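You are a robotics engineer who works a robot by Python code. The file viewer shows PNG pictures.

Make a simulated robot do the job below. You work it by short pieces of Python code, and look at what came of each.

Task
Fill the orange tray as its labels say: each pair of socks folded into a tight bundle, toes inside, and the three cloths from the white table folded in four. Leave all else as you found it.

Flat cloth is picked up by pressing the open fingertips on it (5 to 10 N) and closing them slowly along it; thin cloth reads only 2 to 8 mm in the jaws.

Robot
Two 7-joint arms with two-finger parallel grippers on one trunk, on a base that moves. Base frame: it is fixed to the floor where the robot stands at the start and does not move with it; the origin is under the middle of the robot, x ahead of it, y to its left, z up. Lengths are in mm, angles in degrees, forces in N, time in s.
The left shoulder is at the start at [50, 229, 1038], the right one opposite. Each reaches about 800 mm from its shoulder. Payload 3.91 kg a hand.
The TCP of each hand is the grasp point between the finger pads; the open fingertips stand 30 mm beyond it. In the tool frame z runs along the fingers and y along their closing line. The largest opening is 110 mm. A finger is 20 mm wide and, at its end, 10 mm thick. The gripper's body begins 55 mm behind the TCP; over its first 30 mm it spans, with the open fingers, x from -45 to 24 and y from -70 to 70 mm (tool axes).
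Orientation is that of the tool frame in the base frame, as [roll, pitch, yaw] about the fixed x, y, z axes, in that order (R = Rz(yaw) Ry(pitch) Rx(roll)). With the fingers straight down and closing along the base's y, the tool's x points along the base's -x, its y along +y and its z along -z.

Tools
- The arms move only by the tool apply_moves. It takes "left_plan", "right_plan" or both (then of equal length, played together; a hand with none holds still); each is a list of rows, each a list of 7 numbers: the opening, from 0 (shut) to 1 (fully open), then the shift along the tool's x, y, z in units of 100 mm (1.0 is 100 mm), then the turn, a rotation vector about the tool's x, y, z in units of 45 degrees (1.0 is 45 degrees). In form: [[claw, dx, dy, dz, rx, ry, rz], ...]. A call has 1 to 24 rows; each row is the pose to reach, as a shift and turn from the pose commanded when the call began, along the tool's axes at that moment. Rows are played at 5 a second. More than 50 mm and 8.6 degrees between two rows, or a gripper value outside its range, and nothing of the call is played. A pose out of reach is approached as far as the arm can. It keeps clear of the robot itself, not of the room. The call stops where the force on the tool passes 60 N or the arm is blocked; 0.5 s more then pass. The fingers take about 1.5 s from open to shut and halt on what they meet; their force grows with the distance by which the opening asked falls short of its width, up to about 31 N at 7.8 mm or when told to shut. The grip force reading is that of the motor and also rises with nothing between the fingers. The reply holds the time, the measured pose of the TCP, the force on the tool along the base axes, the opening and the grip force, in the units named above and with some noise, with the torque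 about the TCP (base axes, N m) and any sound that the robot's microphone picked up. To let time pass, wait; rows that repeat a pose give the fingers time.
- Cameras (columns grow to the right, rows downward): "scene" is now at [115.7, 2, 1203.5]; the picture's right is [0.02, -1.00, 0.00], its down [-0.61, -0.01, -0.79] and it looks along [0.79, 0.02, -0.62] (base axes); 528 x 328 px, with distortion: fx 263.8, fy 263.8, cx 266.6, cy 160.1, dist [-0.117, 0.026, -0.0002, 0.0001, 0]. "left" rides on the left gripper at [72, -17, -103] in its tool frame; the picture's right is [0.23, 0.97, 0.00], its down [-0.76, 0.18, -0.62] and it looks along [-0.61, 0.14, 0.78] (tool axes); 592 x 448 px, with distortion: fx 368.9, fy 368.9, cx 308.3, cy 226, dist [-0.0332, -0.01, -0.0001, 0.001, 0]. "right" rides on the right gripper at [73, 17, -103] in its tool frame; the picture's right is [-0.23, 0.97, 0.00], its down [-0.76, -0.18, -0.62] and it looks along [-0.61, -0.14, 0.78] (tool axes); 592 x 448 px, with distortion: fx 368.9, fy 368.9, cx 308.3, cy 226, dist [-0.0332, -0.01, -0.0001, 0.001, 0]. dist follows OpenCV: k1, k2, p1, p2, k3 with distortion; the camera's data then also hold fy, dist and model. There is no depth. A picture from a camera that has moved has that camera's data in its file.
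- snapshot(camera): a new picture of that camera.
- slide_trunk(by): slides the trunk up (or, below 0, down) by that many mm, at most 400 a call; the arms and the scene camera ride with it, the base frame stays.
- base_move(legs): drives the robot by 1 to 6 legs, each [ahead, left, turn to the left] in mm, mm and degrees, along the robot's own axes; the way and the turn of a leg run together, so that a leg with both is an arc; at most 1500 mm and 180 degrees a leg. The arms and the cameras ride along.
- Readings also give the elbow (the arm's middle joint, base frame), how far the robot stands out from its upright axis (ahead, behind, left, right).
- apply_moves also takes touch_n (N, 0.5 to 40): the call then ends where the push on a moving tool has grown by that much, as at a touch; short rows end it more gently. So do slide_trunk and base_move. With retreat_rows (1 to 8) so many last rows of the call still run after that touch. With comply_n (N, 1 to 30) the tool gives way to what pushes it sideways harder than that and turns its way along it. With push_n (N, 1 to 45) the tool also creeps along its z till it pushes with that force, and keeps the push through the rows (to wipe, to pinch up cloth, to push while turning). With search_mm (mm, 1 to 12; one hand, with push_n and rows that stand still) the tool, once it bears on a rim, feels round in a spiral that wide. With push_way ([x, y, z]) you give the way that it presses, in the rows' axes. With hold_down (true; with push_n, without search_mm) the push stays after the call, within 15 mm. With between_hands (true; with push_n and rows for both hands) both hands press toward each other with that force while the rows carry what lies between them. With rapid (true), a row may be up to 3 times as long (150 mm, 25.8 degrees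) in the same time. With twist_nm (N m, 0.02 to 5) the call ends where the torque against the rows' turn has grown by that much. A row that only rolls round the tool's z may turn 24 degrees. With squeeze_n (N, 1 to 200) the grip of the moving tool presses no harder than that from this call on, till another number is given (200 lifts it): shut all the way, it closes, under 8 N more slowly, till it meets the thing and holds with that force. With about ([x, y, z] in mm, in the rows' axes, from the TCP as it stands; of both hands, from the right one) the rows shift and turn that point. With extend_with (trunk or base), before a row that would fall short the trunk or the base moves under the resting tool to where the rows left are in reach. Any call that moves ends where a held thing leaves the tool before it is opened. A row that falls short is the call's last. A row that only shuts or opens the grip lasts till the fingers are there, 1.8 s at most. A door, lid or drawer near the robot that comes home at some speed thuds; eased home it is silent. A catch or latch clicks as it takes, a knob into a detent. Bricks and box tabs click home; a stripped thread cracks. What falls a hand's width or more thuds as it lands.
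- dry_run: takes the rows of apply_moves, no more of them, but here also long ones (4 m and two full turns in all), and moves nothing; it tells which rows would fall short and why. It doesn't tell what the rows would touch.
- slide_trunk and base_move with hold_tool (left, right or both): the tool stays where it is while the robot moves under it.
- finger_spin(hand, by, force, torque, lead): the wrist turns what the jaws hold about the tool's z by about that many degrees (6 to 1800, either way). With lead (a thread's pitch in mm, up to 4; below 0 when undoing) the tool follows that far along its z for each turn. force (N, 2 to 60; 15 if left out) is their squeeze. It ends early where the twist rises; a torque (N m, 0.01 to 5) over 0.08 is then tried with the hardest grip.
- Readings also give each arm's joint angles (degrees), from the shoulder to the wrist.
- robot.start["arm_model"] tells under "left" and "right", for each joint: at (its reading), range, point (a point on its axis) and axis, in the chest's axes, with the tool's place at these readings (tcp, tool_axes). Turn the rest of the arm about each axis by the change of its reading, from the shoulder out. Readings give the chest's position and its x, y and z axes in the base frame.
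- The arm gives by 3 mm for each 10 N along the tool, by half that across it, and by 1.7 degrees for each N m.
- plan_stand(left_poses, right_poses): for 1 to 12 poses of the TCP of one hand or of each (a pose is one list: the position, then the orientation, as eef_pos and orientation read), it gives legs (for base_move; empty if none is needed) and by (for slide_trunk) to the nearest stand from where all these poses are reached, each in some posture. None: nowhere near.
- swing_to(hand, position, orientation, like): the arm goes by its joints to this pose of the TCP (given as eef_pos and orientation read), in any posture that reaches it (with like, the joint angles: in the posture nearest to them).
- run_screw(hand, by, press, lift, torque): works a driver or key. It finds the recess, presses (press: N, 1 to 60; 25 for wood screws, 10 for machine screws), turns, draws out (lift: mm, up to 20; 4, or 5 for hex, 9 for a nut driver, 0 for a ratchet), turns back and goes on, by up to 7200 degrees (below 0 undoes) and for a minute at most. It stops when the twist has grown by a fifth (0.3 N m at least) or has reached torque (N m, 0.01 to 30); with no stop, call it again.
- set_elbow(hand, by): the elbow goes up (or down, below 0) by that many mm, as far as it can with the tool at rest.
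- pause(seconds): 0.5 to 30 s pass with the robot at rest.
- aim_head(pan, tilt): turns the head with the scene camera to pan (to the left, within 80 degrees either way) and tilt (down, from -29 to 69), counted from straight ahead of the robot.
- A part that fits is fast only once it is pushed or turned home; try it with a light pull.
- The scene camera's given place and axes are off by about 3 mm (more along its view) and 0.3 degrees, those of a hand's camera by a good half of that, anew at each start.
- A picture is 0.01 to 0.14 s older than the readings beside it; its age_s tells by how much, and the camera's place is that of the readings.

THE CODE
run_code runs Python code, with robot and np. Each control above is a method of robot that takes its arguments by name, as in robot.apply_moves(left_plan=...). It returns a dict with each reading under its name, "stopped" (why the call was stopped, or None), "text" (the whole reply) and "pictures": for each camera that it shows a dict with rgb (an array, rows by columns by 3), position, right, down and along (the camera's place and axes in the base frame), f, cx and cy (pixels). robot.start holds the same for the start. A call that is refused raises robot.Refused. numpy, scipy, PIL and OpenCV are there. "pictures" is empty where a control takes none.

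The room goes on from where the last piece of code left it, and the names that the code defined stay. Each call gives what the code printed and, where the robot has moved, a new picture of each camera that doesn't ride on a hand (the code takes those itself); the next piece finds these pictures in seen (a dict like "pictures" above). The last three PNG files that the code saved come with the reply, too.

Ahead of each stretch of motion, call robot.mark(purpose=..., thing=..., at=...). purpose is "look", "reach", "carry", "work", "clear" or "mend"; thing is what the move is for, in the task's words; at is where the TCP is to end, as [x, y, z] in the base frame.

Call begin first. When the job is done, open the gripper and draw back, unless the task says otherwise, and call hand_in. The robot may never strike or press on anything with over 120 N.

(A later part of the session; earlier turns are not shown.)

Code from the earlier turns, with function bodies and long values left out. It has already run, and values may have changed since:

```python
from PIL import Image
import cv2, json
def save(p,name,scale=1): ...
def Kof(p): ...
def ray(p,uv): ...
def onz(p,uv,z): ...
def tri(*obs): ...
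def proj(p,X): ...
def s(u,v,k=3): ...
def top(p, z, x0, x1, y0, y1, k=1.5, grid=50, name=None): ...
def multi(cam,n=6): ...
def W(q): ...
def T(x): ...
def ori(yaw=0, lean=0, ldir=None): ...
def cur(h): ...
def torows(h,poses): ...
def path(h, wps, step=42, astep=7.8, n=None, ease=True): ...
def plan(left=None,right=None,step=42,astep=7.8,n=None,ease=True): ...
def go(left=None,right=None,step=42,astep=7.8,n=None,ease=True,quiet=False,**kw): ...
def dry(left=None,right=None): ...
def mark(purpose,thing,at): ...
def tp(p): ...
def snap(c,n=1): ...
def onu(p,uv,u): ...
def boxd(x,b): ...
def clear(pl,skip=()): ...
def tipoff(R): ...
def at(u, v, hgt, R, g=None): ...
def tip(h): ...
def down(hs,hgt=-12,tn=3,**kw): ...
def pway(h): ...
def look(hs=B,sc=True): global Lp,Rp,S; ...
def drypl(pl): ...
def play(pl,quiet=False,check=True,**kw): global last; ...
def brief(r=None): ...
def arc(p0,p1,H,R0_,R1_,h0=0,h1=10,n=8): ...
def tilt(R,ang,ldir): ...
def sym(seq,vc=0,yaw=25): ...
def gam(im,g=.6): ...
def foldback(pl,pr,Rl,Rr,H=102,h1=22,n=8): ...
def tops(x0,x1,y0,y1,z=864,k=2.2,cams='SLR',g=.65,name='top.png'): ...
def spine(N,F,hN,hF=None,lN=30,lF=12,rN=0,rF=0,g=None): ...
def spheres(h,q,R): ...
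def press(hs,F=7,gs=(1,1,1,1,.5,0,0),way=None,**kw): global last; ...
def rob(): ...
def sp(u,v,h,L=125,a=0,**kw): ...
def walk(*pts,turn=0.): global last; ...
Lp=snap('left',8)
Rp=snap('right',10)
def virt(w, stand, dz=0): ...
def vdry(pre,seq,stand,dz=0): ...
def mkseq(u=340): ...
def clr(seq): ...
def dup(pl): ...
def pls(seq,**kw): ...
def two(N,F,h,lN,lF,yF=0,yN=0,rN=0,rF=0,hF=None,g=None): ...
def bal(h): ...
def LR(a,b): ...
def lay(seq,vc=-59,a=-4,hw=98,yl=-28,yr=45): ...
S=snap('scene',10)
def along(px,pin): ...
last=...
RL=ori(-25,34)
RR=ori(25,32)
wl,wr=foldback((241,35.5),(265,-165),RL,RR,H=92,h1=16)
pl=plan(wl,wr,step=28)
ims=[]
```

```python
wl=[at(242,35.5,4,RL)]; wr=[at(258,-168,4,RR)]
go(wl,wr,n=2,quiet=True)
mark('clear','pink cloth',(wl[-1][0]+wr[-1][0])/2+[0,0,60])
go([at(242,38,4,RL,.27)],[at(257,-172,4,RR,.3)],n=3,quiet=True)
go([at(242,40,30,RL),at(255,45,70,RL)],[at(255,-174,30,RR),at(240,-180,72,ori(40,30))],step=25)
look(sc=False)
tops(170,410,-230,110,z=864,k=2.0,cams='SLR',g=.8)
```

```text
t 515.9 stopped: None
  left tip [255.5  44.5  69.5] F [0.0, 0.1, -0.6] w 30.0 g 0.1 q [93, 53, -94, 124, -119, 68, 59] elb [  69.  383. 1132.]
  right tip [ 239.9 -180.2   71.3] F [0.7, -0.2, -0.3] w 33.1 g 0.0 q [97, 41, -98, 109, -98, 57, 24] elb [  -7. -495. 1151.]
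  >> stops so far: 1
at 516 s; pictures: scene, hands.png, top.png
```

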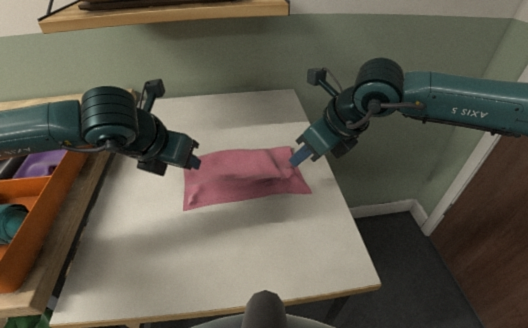

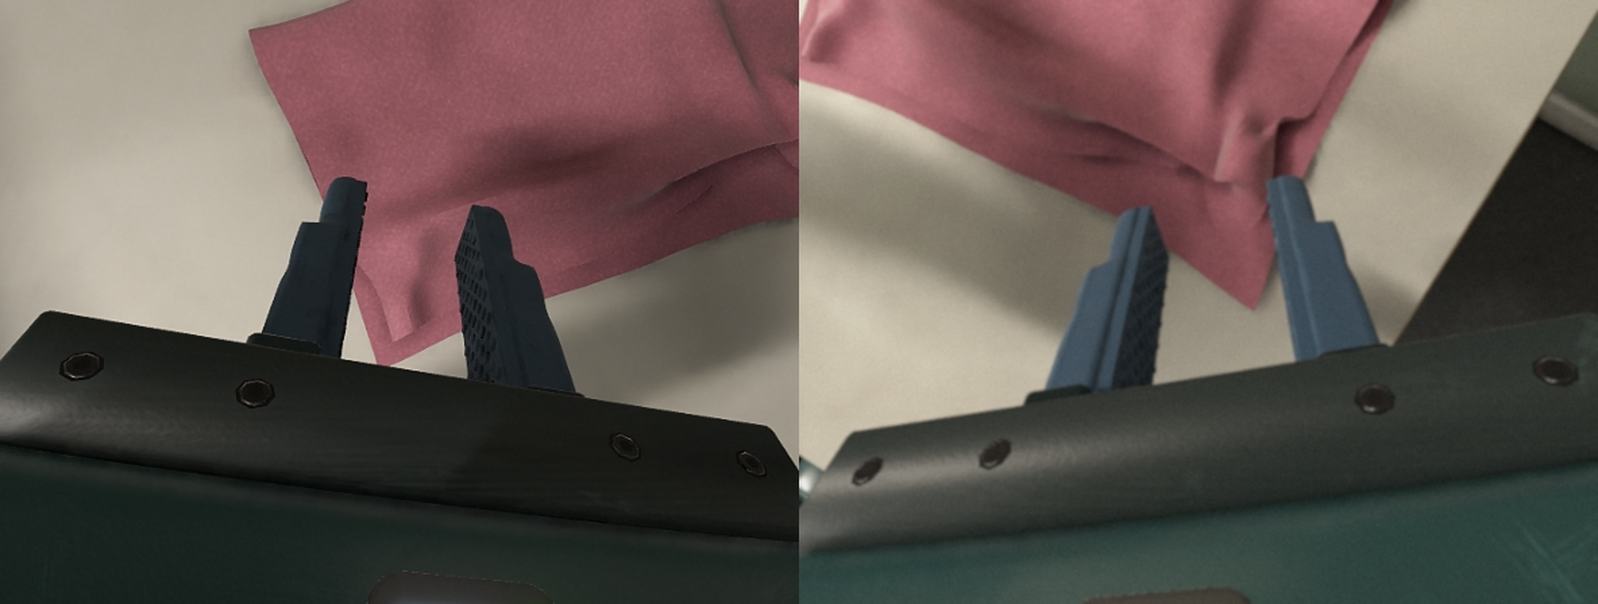

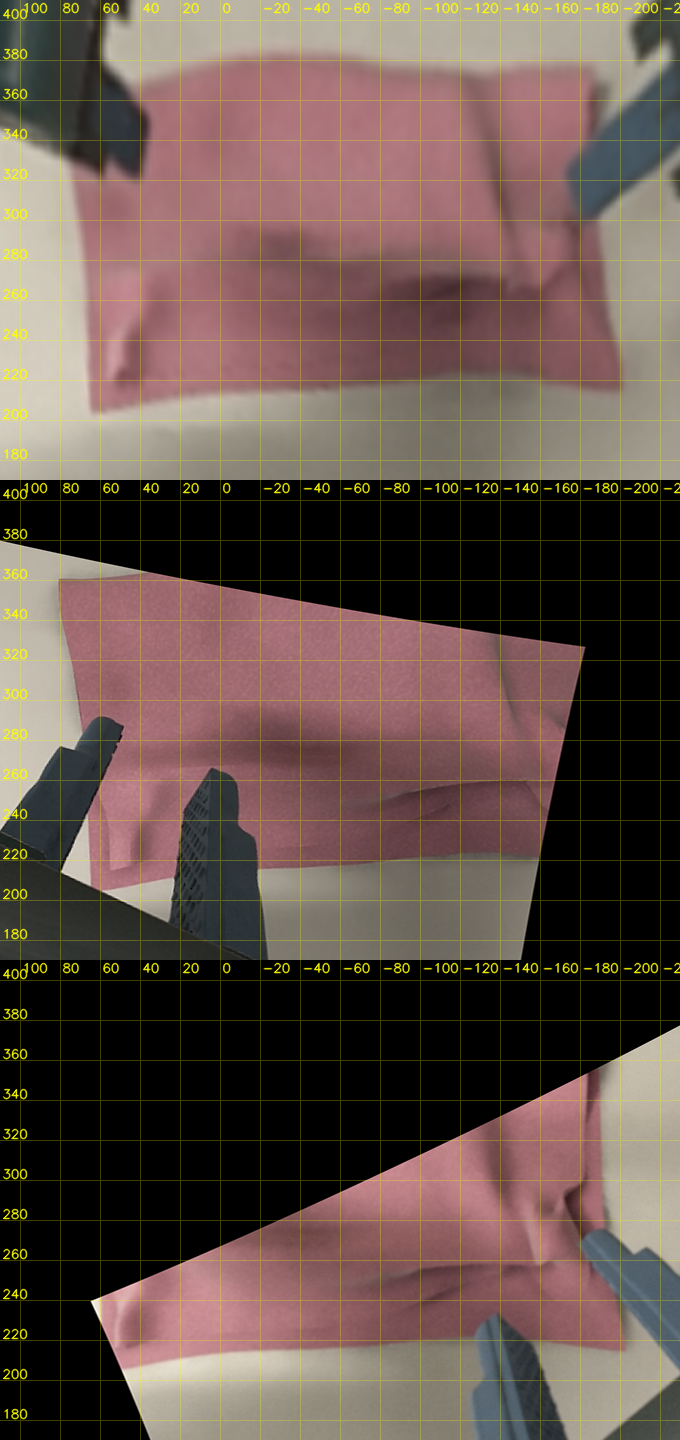

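```python
Rp=snap('right',10); S=snap('scene',10)
def enh(im,lo=1,hi=99):
    g=im.astype(float).mean(2); b=cv2.GaussianBlur(g,(0,0),12); return np.clip(128+(g-b)*7+(g-g.mean())*.6,0,255).astype('u1')
a=cv2.resize(enh(Rp['rgb'])[40:250,130:440],None,fx=4,fy=4,interpolation=cv2.INTER_CUBIC)
Image.fromarray(a).save('crop.png')
q=dict(Rp);q['rgb']=np.repeat(enh(Rp['rgb'])[...,None],3,2); q2=dict(S);q2['rgb']=np.repeat(enh(S['rgb'])[...,None],3,2)
Image.fromarray(np.vstack([top(x,866,195,310,-220,-20,k=5,grid=20) for x in (q,q2)])).save('top.png')
```

```text
at 516 s; pictures: crop.png, top.png
```

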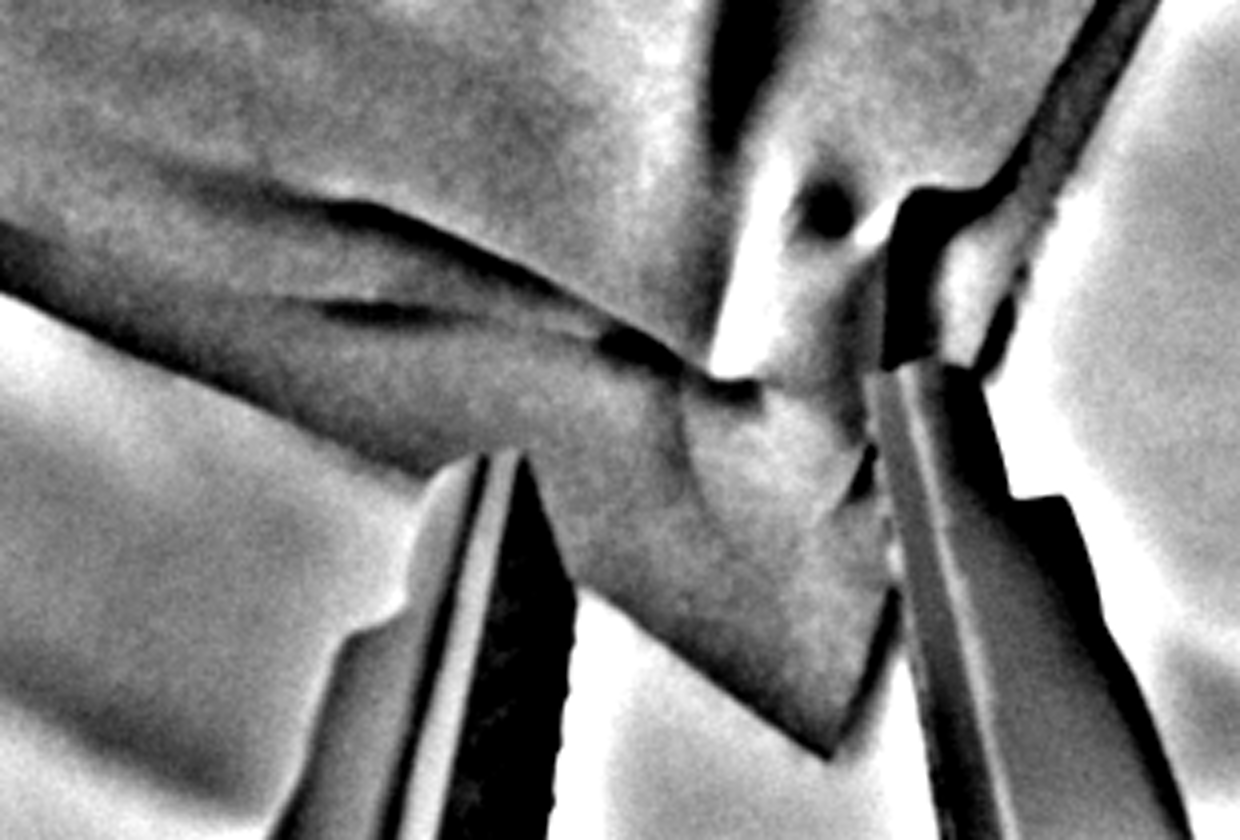

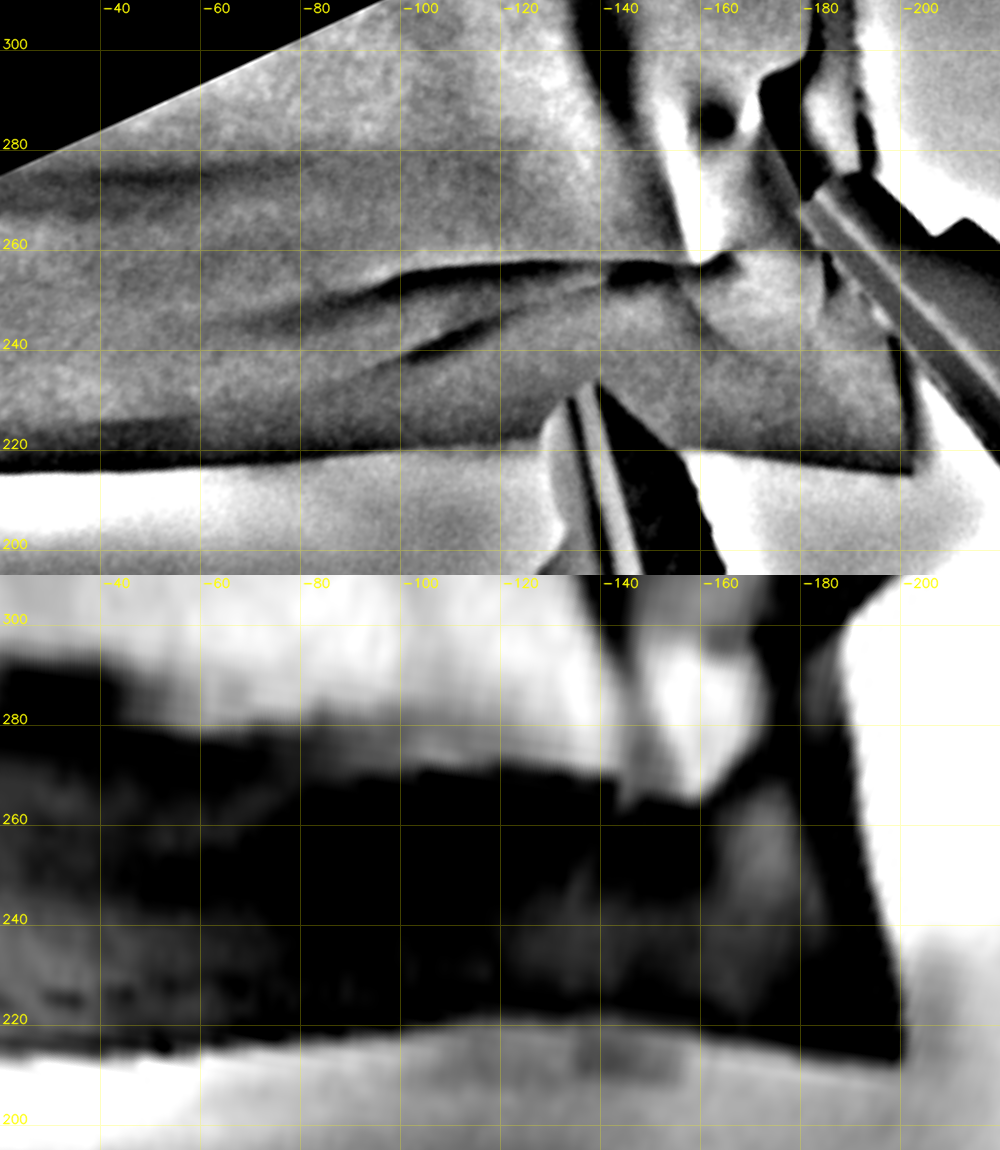

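```python
N=np.array([221,-75.]); F=np.array([341,-67.])
L1,R1=spine(N,F,24,30,lN=27,lF=17,g=.28)
wl=[at(300,20,72,ori(-12,26),.28),at(338,-50,55,ori(2,18),.28),L1]
wr=[at(215,-175,85,ori(85,28,40),.28),at(205,-145,80,ori(135,27,25),.28),at(212,-90,50,ori(178,27,6),.28),R1]
pl=plan(wl,wr); dup(pl); print(len(pl['left']))
assert clear(pl)['hands'][0]>12
mark('reach','pink cloth',R1[0])
play(pl); look(sc=False)
tops(190,400,-170,30,z=863,k=2.8,cams='LR',g=.8)
```

```text
{'l:shelf': (59, 17), 'hands': (35, 14)} every row is in reach
21
t 520.6 stopped: None
  left tip [340.8 -66.6  29.4] F [-0.2, 0.0, -0.6] w 30.0 g 0.0 q [89, 15, -93, 74, -106, 81, 72] elb [ 147.  197. 1120.]
  right tip [221.  -75.2  23.9] F [1.3, -0.4, 0.1] w 30.0 g 0.0 q [104, 10, -112, 104, -109, 65, -91] elb [  67. -354. 1194.]
  >> stops so far: 1
at 521 s; pictures: scene, hands.png, top.png
```

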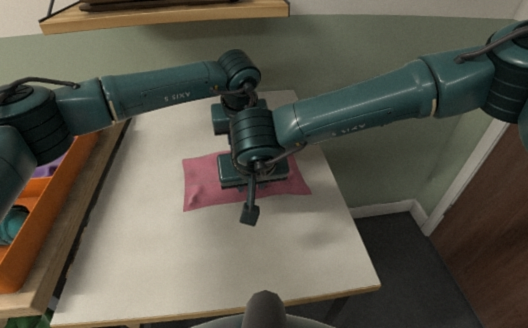

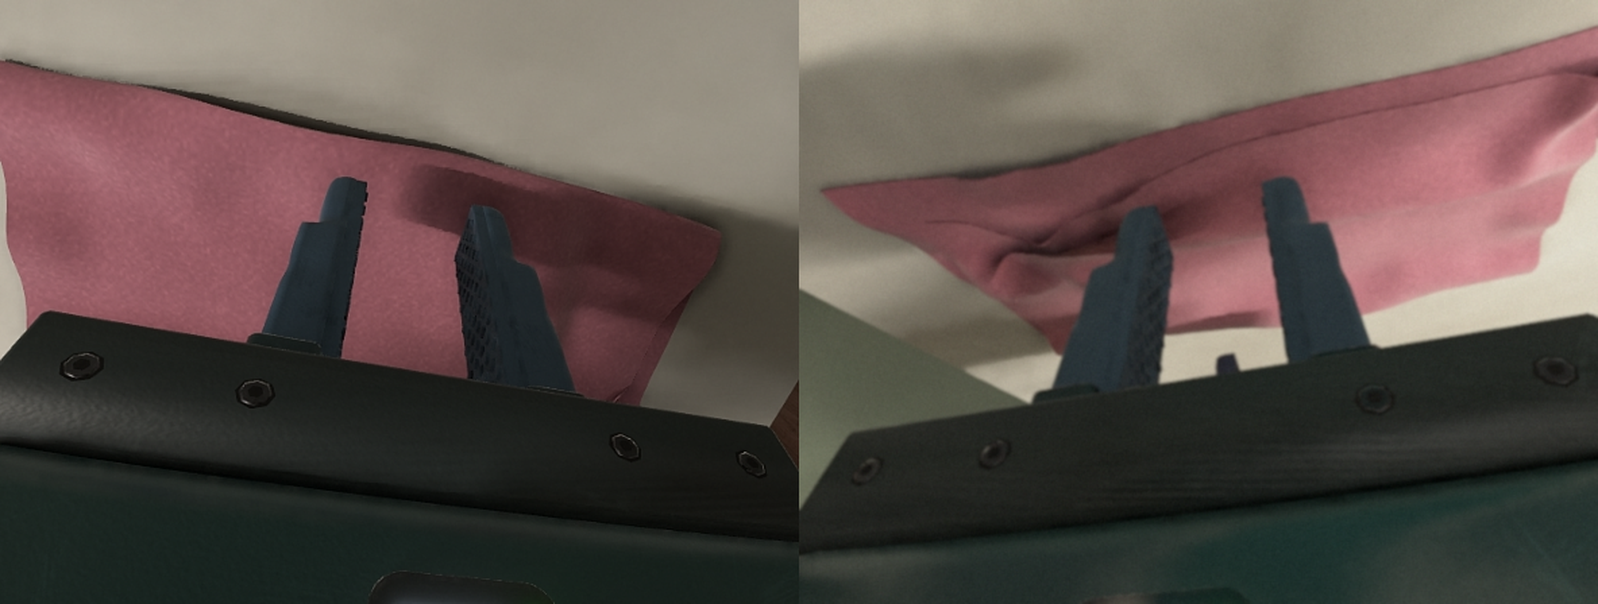

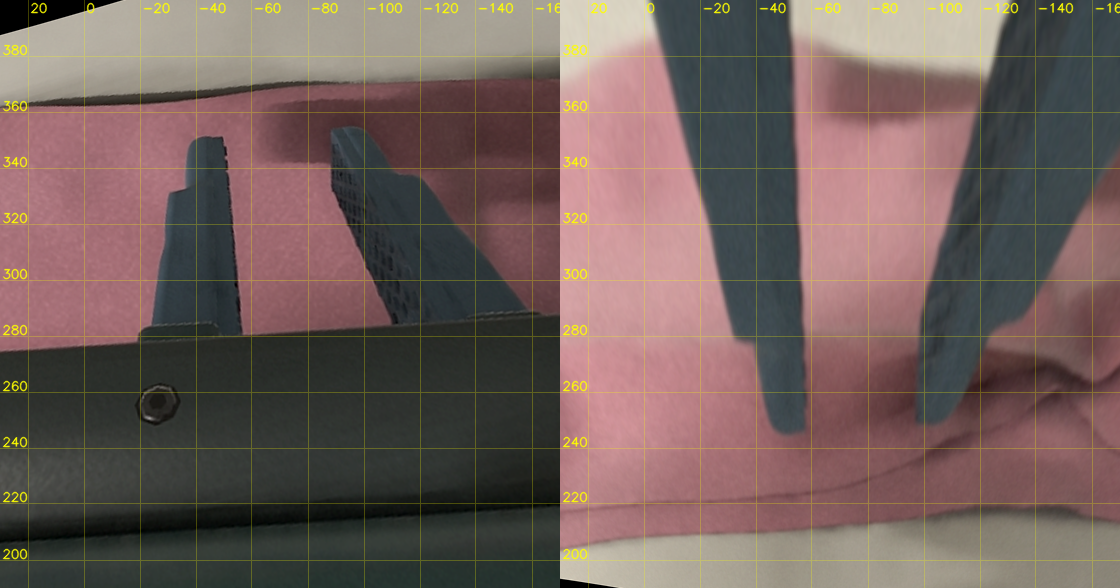

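```python
N=np.array([221.5,-75.]); F=np.array([345,-67.])
L1,R1=spine(N,F,8,8,lN=27,lF=17,g=.28)
go([L1],[R1],n=2,quiet=True)
down(['left'],quiet=True)
mark('work','pink cloth',cur('left')[0])
press(['left'],7,gs=[1,1,1,.5,0,0,0,0])
look(sc=False)
tops(190,400,-170,30,z=863,k=2.8,cams='LR',g=.8)
```

```text
t 529.9 stopped: None
  left tip [345.3 -68.   -1. ] F [-0.2, -0.5, 6.4] w 4.9 g 3.6 q [86, 14, -94, 71, -108, 78, 71] elb [ 146.  190. 1105.]
  right tip [220.8 -75.    8.5] F [1.1, -0.1, 0.0] w 30.0 g 0.2 q [102, 10, -113, 104, -112, 64, -89] elb [  70. -352. 1185.]
  >> stops so far: 1
at 530 s; pictures: scene, hands.png, top.png
```

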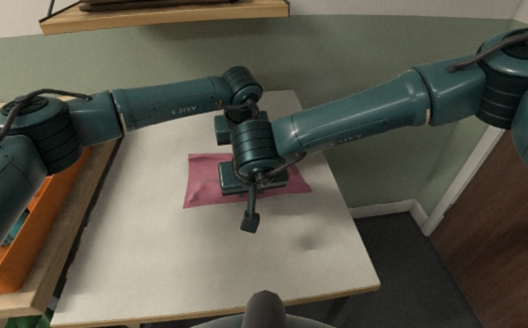

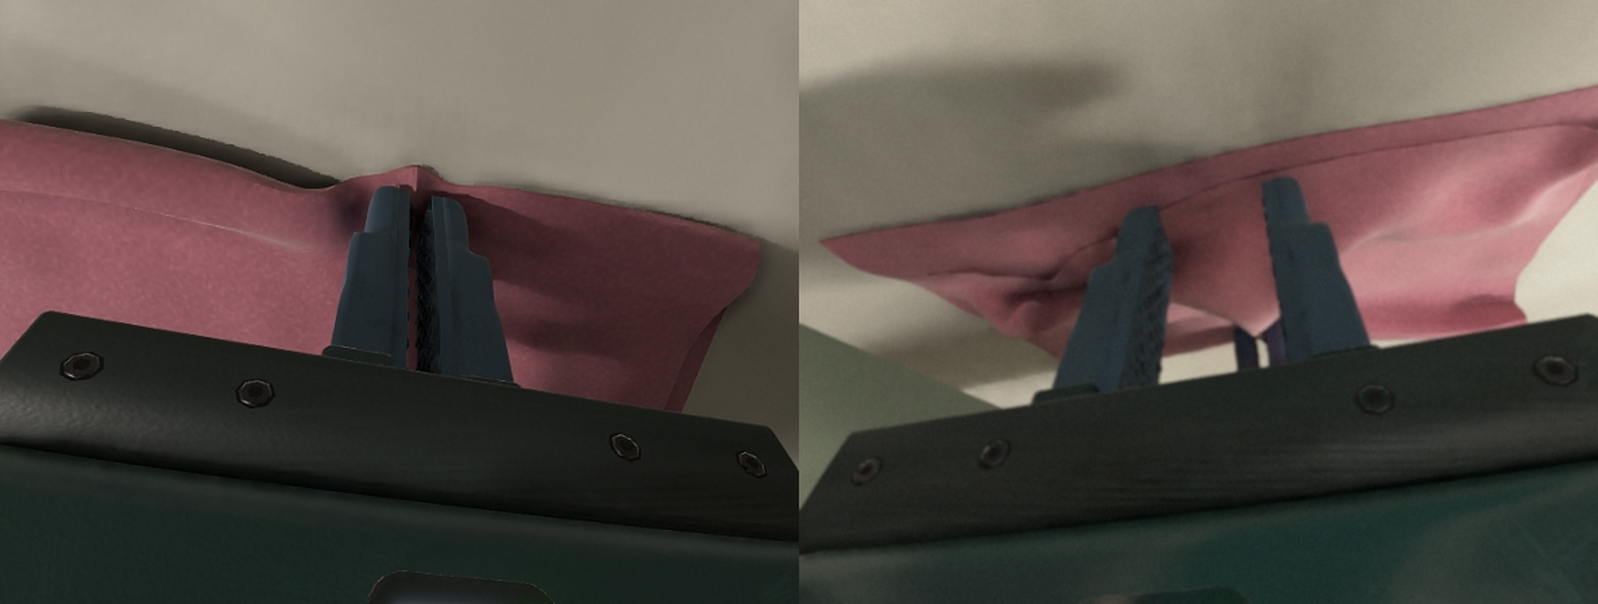

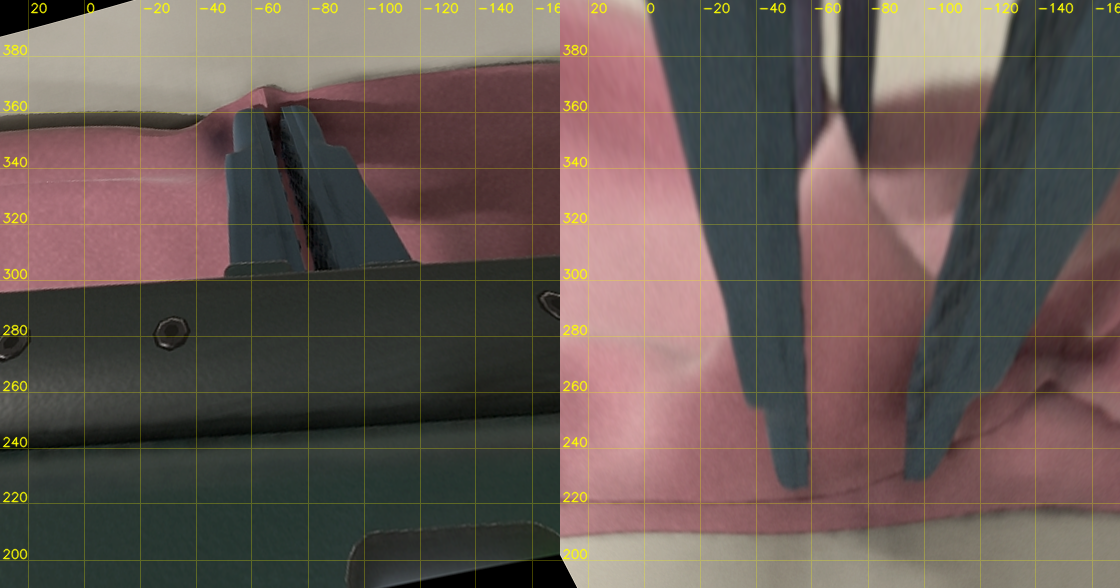

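```python
Rr=tilt(cur('right')[1],-.6,95)
mark('reach','pink cloth',at(219.5,-75,0,Rr)[0])
go(None,[at(219.5,-75,4,Rr),at(219.5,-75,-10,Rr)],step=5,ease=False,touch_n=3)
look(['right'],sc=False)
Image.fromarray(gam(Rp['rgb'],.7)[90:230,150:450]).resize((1500,700),Image.LANCZOS).save('hands.png')
```

```text
t 531.2 stopped: stopped in row 4 (right hand): the force on the tool changed by as much as was asked; the commanded pose now lies on the row's line, as far along as the tool got
  left tip [345.3 -68.1  -0.8] F [0.0, 0.2, 1.6] w 1.5 g 30.8 q [86, 14, -94, 71, -108, 78, 72] elb [ 146.  190. 1105.]
  right tip [219.8 -74.8  -0.5] F [1.1, -0.1, -0.1] w 30.0 g 0.1 q [102, 9, -114, 103, -113, 64, -89] elb [  71. -349. 1180.]
  >> stops so far: 1
at 531 s; pictures: scene, hands.png
```

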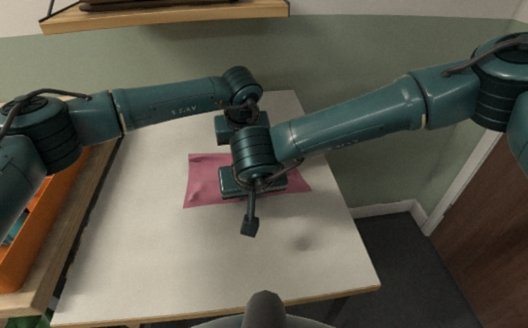

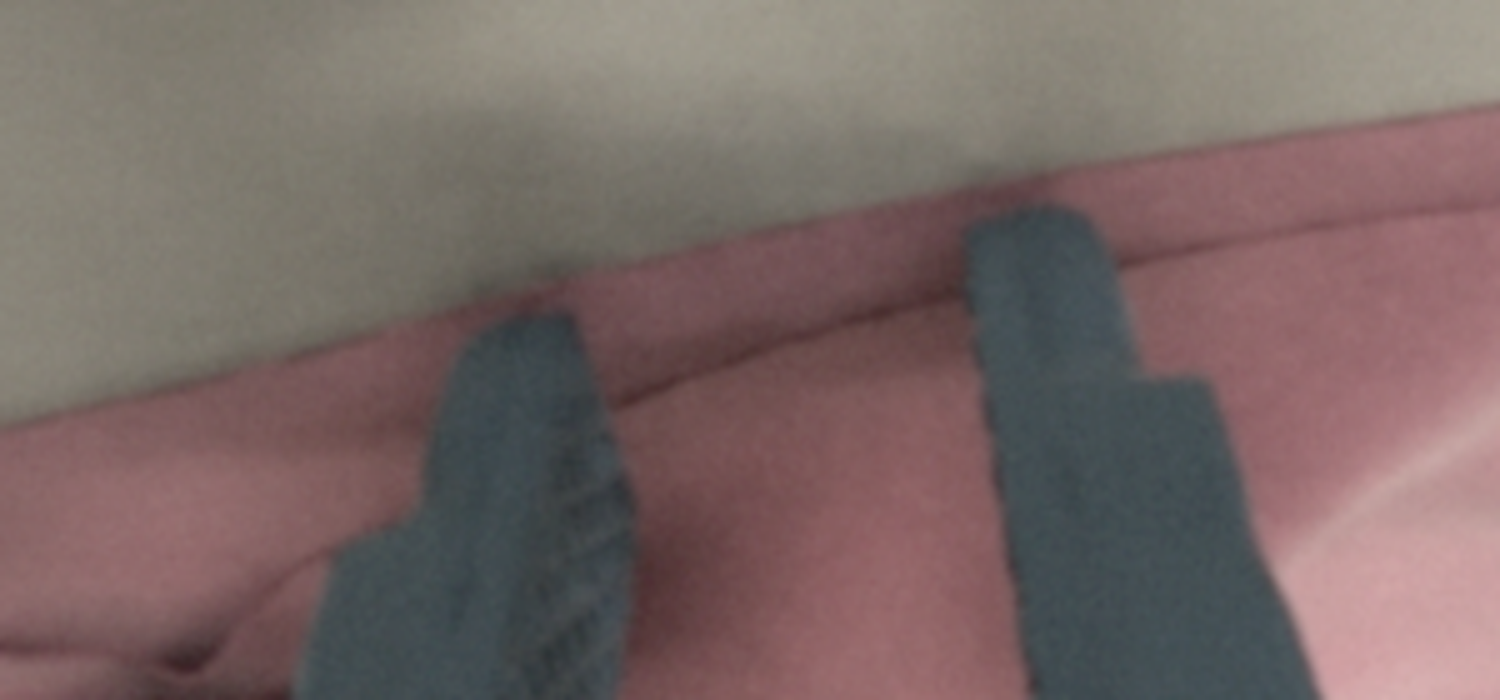

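```python
mark('work','pink cloth',cur('right')[0])
press(['right'],8,gs=[1,1,1,.5,0,0,0,0])
look(['right'],sc=False)
Image.fromarray(gam(Rp['rgb'],.7)[90:230,150:450]).resize((1500,700),Image.LANCZOS).save('hands.png')
```

```text
t 533.8 stopped: None
  left tip [345.  -67.9  -0.8] F [0.0, 0.2, 1.5] w 1.5 g 30.7 q [86, 14, -94, 71, -108, 78, 72] elb [ 146.  190. 1105.]
  right tip [219.2 -73.6  -0.9] F [0.7, 0.7, 7.5] w 0.0 g 21.9 q [101, 9, -114, 104, -114, 64, -88] elb [  71. -349. 1179.]
  >> stops so far: 1
at 534 s; pictures: scene, hands.png
```

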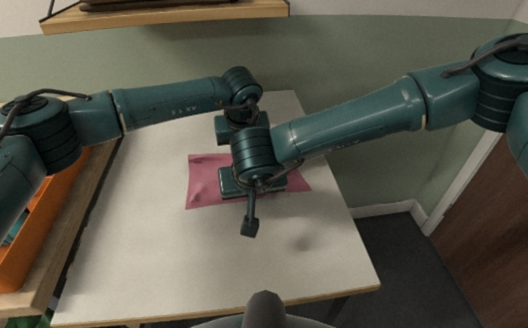

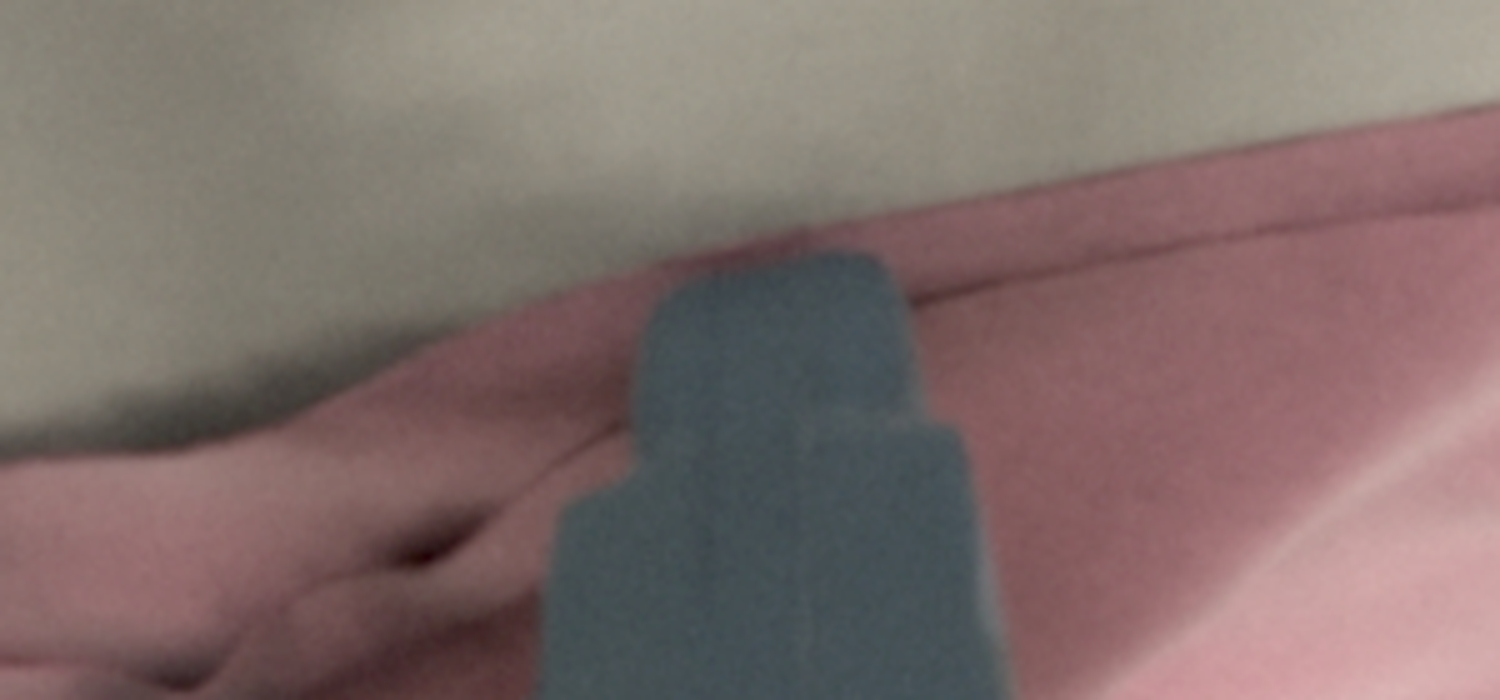

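```python
Rr=tilt(cur('right')[1],.9,95)
mark('mend','pink cloth',at(221,-75,0,Rr)[0])
go(None,[at(219.5,-74,9,Rr,0),at(221,-75,9,Rr,.32)],step=9,n=3,quiet=True)
tq0=np.array(last['right_wrist_torque']);f0=np.array(last['right_force'])
down(['right'],quiet=True)
press(['right'],8,gs=[1,1,1,1]); bal('right')
look(['right'],sc=False)
Image.fromarray(gam(Rp['rgb'],.7)[90:230,150:450]).resize((1500,700),Image.LANCZOS).save('hands.png')
```

```text
t 537.2 stopped: None
  left tip [345.  -68.2  -0.5] F [-0.1, 0.2, 0.3] w 1.5 g 31.3 q [86, 14, -94, 72, -108, 78, 72] elb [ 146.  190. 1105.]
  right tip [221.5 -76.2  -1. ] F [0.4, -1.5, 8.5] w 35.0 g 0.2 q [101, 10, -114, 104, -114, 64, -89] elb [  71. -352. 1178.]
  >> stops so far: 1
[-0.068  0.018  0.02 ] [-0.84 -1.23  8.9 ] lever v -3.3
at 537 s; pictures: scene, hands.png
```

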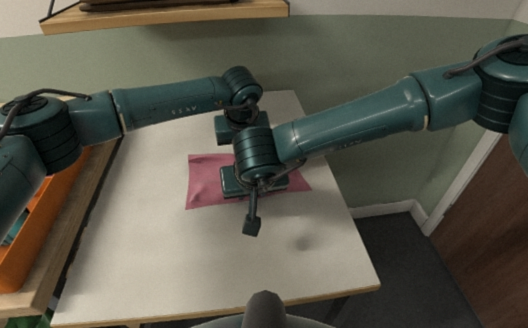

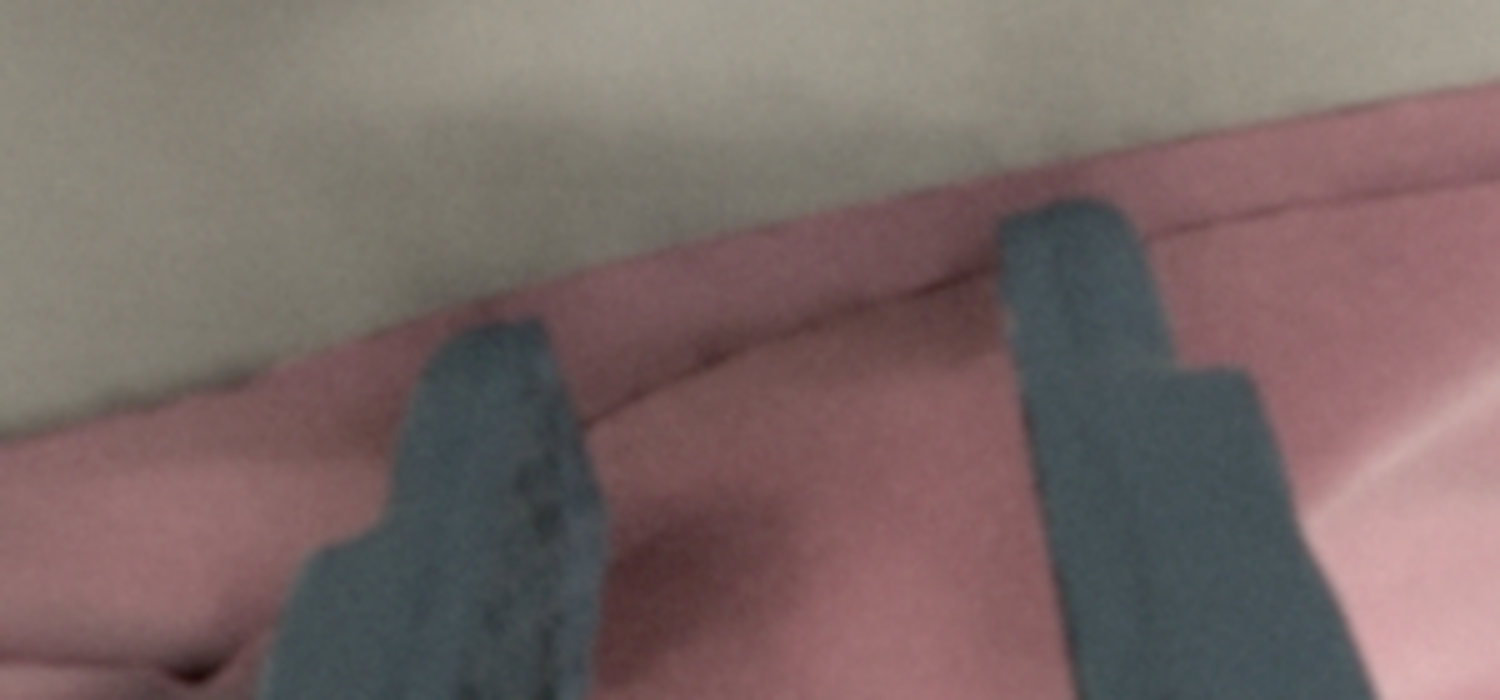

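```python
press(['right'],9,gs=[1,.5,0,0,0,0])
look(['right'],sc=False)
Image.fromarray(gam(Rp['rgb'],.7)[90:230,150:450]).resize((1500,700),Image.LANCZOS).save('hands.png')
```

```text
t 539.5 stopped: None
  left tip [ 3.45e+02 -6.81e+01 -2.00e-01] F [0.0, 0.0, 0.1] w 1.5 g 31.6 q [86, 14, -94, 72, -108, 78, 72] elb [ 146.  191. 1105.]
  right tip [221.7 -74.9  -1.1] F [0.8, 1.4, 8.9] w 2.3 g 30.7 q [101, 10, -114, 104, -114, 63, -88] elb [  70. -353. 1178.]
  >> stops so far: 1
at 539 s; pictures: scene, hands.png
```

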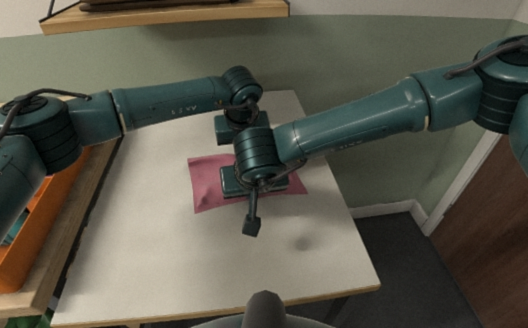

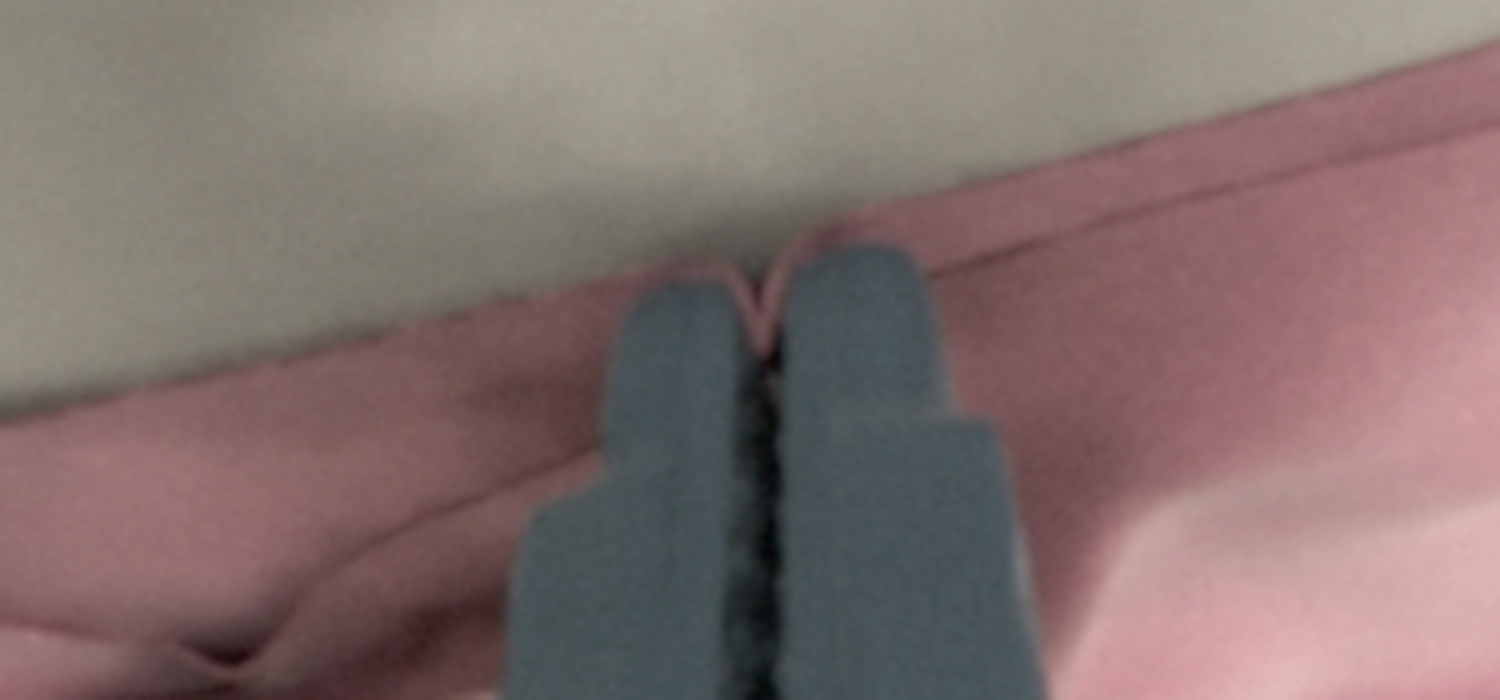

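```python
Ls=124
pre=[sp(276,-72,50,L=Ls,a=3,lN=28,lF=19),sp(250,-80,122,L=Ls,a=1,lN=30,lF=22),sp(240,-125,234,L=Ls,a=-7,lN=30,lF=23)]
pl=pls(pre,step=22); dup(pl); c=clear(pl)
assert c.get('l:shelf',(99,))[0]>15 and c['hands'][0]>15
mark('work','pink cloth',(pre[-1][0][0]+pre[-1][1][0])/2)
play(pl); look()
```

```text
{'l:shelf': (23, 7), 'hands': (27, 11)} every row is in reach
t 542.4 stopped: None
  left tip [ 301.5 -133.1  233.1] F [-0.1, 0.4, -0.6] w 1.5 g 30.8 q [107, 6, -82, 71, -98, 95, 64] elb [ 131.  151. 1221.]
  right tip [ 180.2 -117.7  229.9] F [1.4, 0.0, -0.3] w 2.3 g 30.9 q [125, 20, -95, 109, -86, 85, -92] elb [   5. -396. 1296.]
  >> stops so far: 1
at 543 s; pictures: scene, hands.png, scene.png
```

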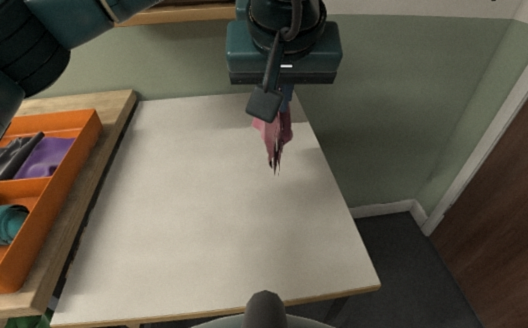

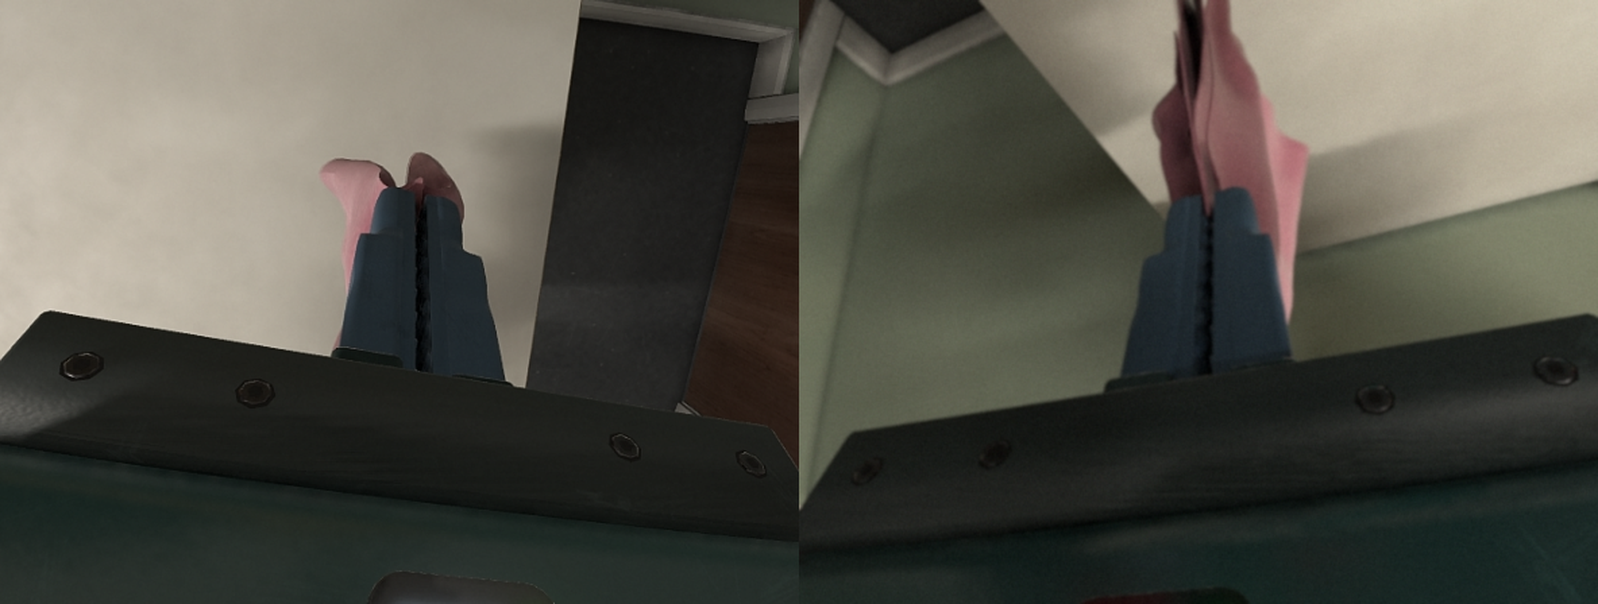

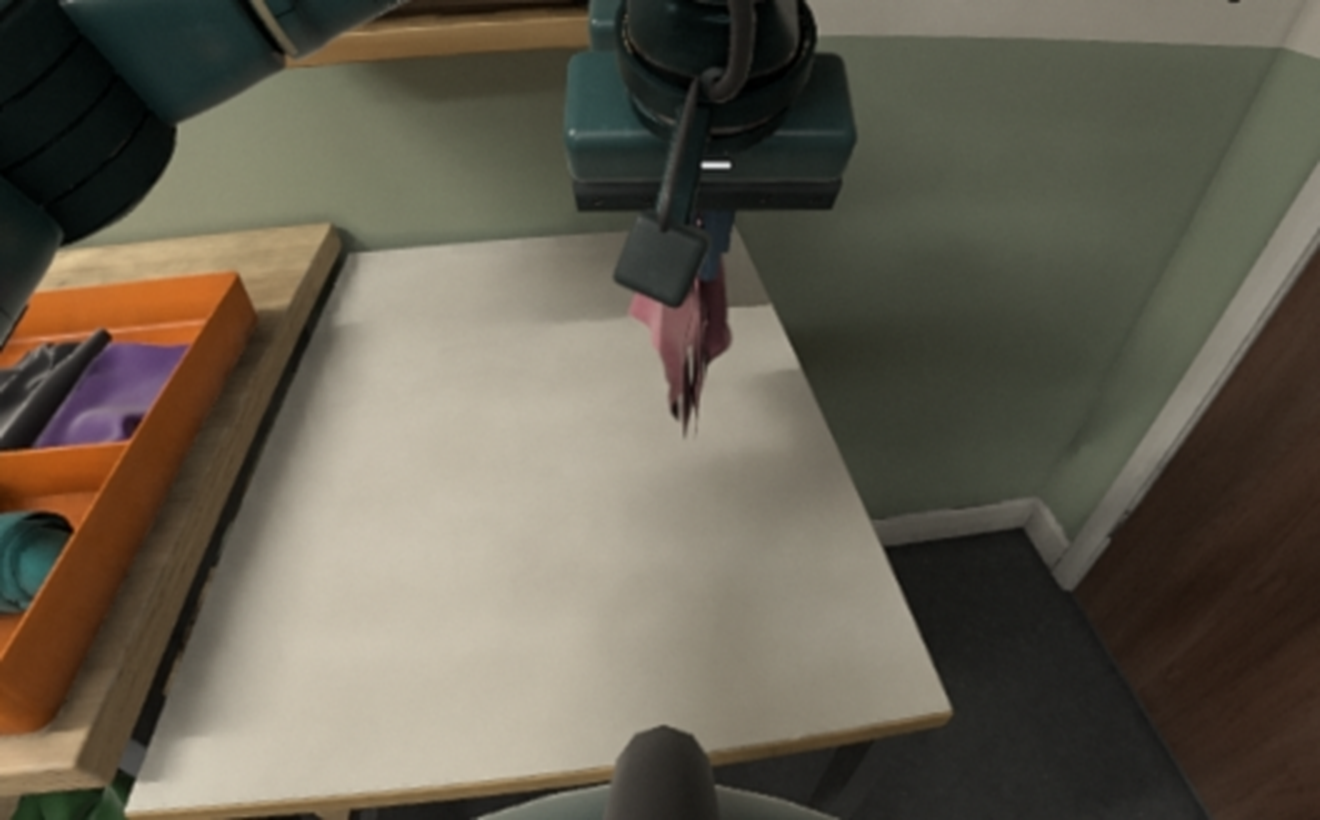

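```python
def seqL():
    return [sp(290,352,232,L=Ls,lN=28,lF=24,rF=14,rN=3),sp(338,350,205,L=Ls,lN=27,lF=26,rF=20,rN=4),sp(342,388,172,L=Ls,lN=26,lF=26,rF=17,rN=6),sp(346,450,152,L=Ls,lN=26,lF=25,rF=12,rN=9),sp(348,510,122,L=Ls,lN=25,lF=24,rF=7,rN=12),sp(349,546,94,L=Ls,lN=24,lF=23,rF=3,rN=14),sp(349,564,66,L=Ls,lN=24,lF=22,rF=0,rN=16)]
for st in [(-302,385,0),(-302,400,0),(-302,415,0)]:
    print(st,vdry([],seqL(),st,0)[:220])
print(clr(seqL()))
```

```text
(-302, 385, 0) every row is in reach
(-302, 400, 0) every row is in reach
(-302, 415, 0) every row is in reach
{'l:shelf': (33, 4), 'l:trayL': (18, 29), 'l:trayB': (49, 27), 'l:bench': (30, 29), 'l:table': (69, 29), 'r:socks': (17, 29), 'r:trayL': (23, 29), 'r:bench': (29, 29), 'r:table': (68, 29), 'hands': (24, 10)}
at 544 s; pictures: scene
```

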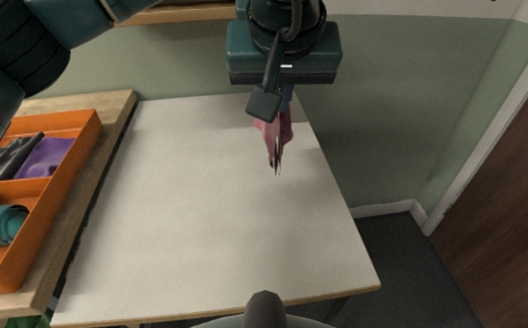

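```python
mark('carry','pink cloth',[190,382,1120])
walk((-305,115),(-304,405),turn=0)
look()
```

```text
t 549.1 stopped: None
  left tip [254.1 391.2 233.1] F [-0.1, 0.2, -0.5] w 1.5 g 30.7 q [107, 6, -82, 71, -98, 95, 64] elb [  46.  649. 1221.]
  right tip [131.4 390.4 230.1] F [1.5, 0.2, -0.1] w 2.3 g 31.1 q [125, 20, -95, 109, -86, 85, -92] elb [  -4.   92. 1297.]
  >> stops so far: 1
robot [-298.6  405.3    0. ]
at 550 s; pictures: scene, hands.png, scene.png
```

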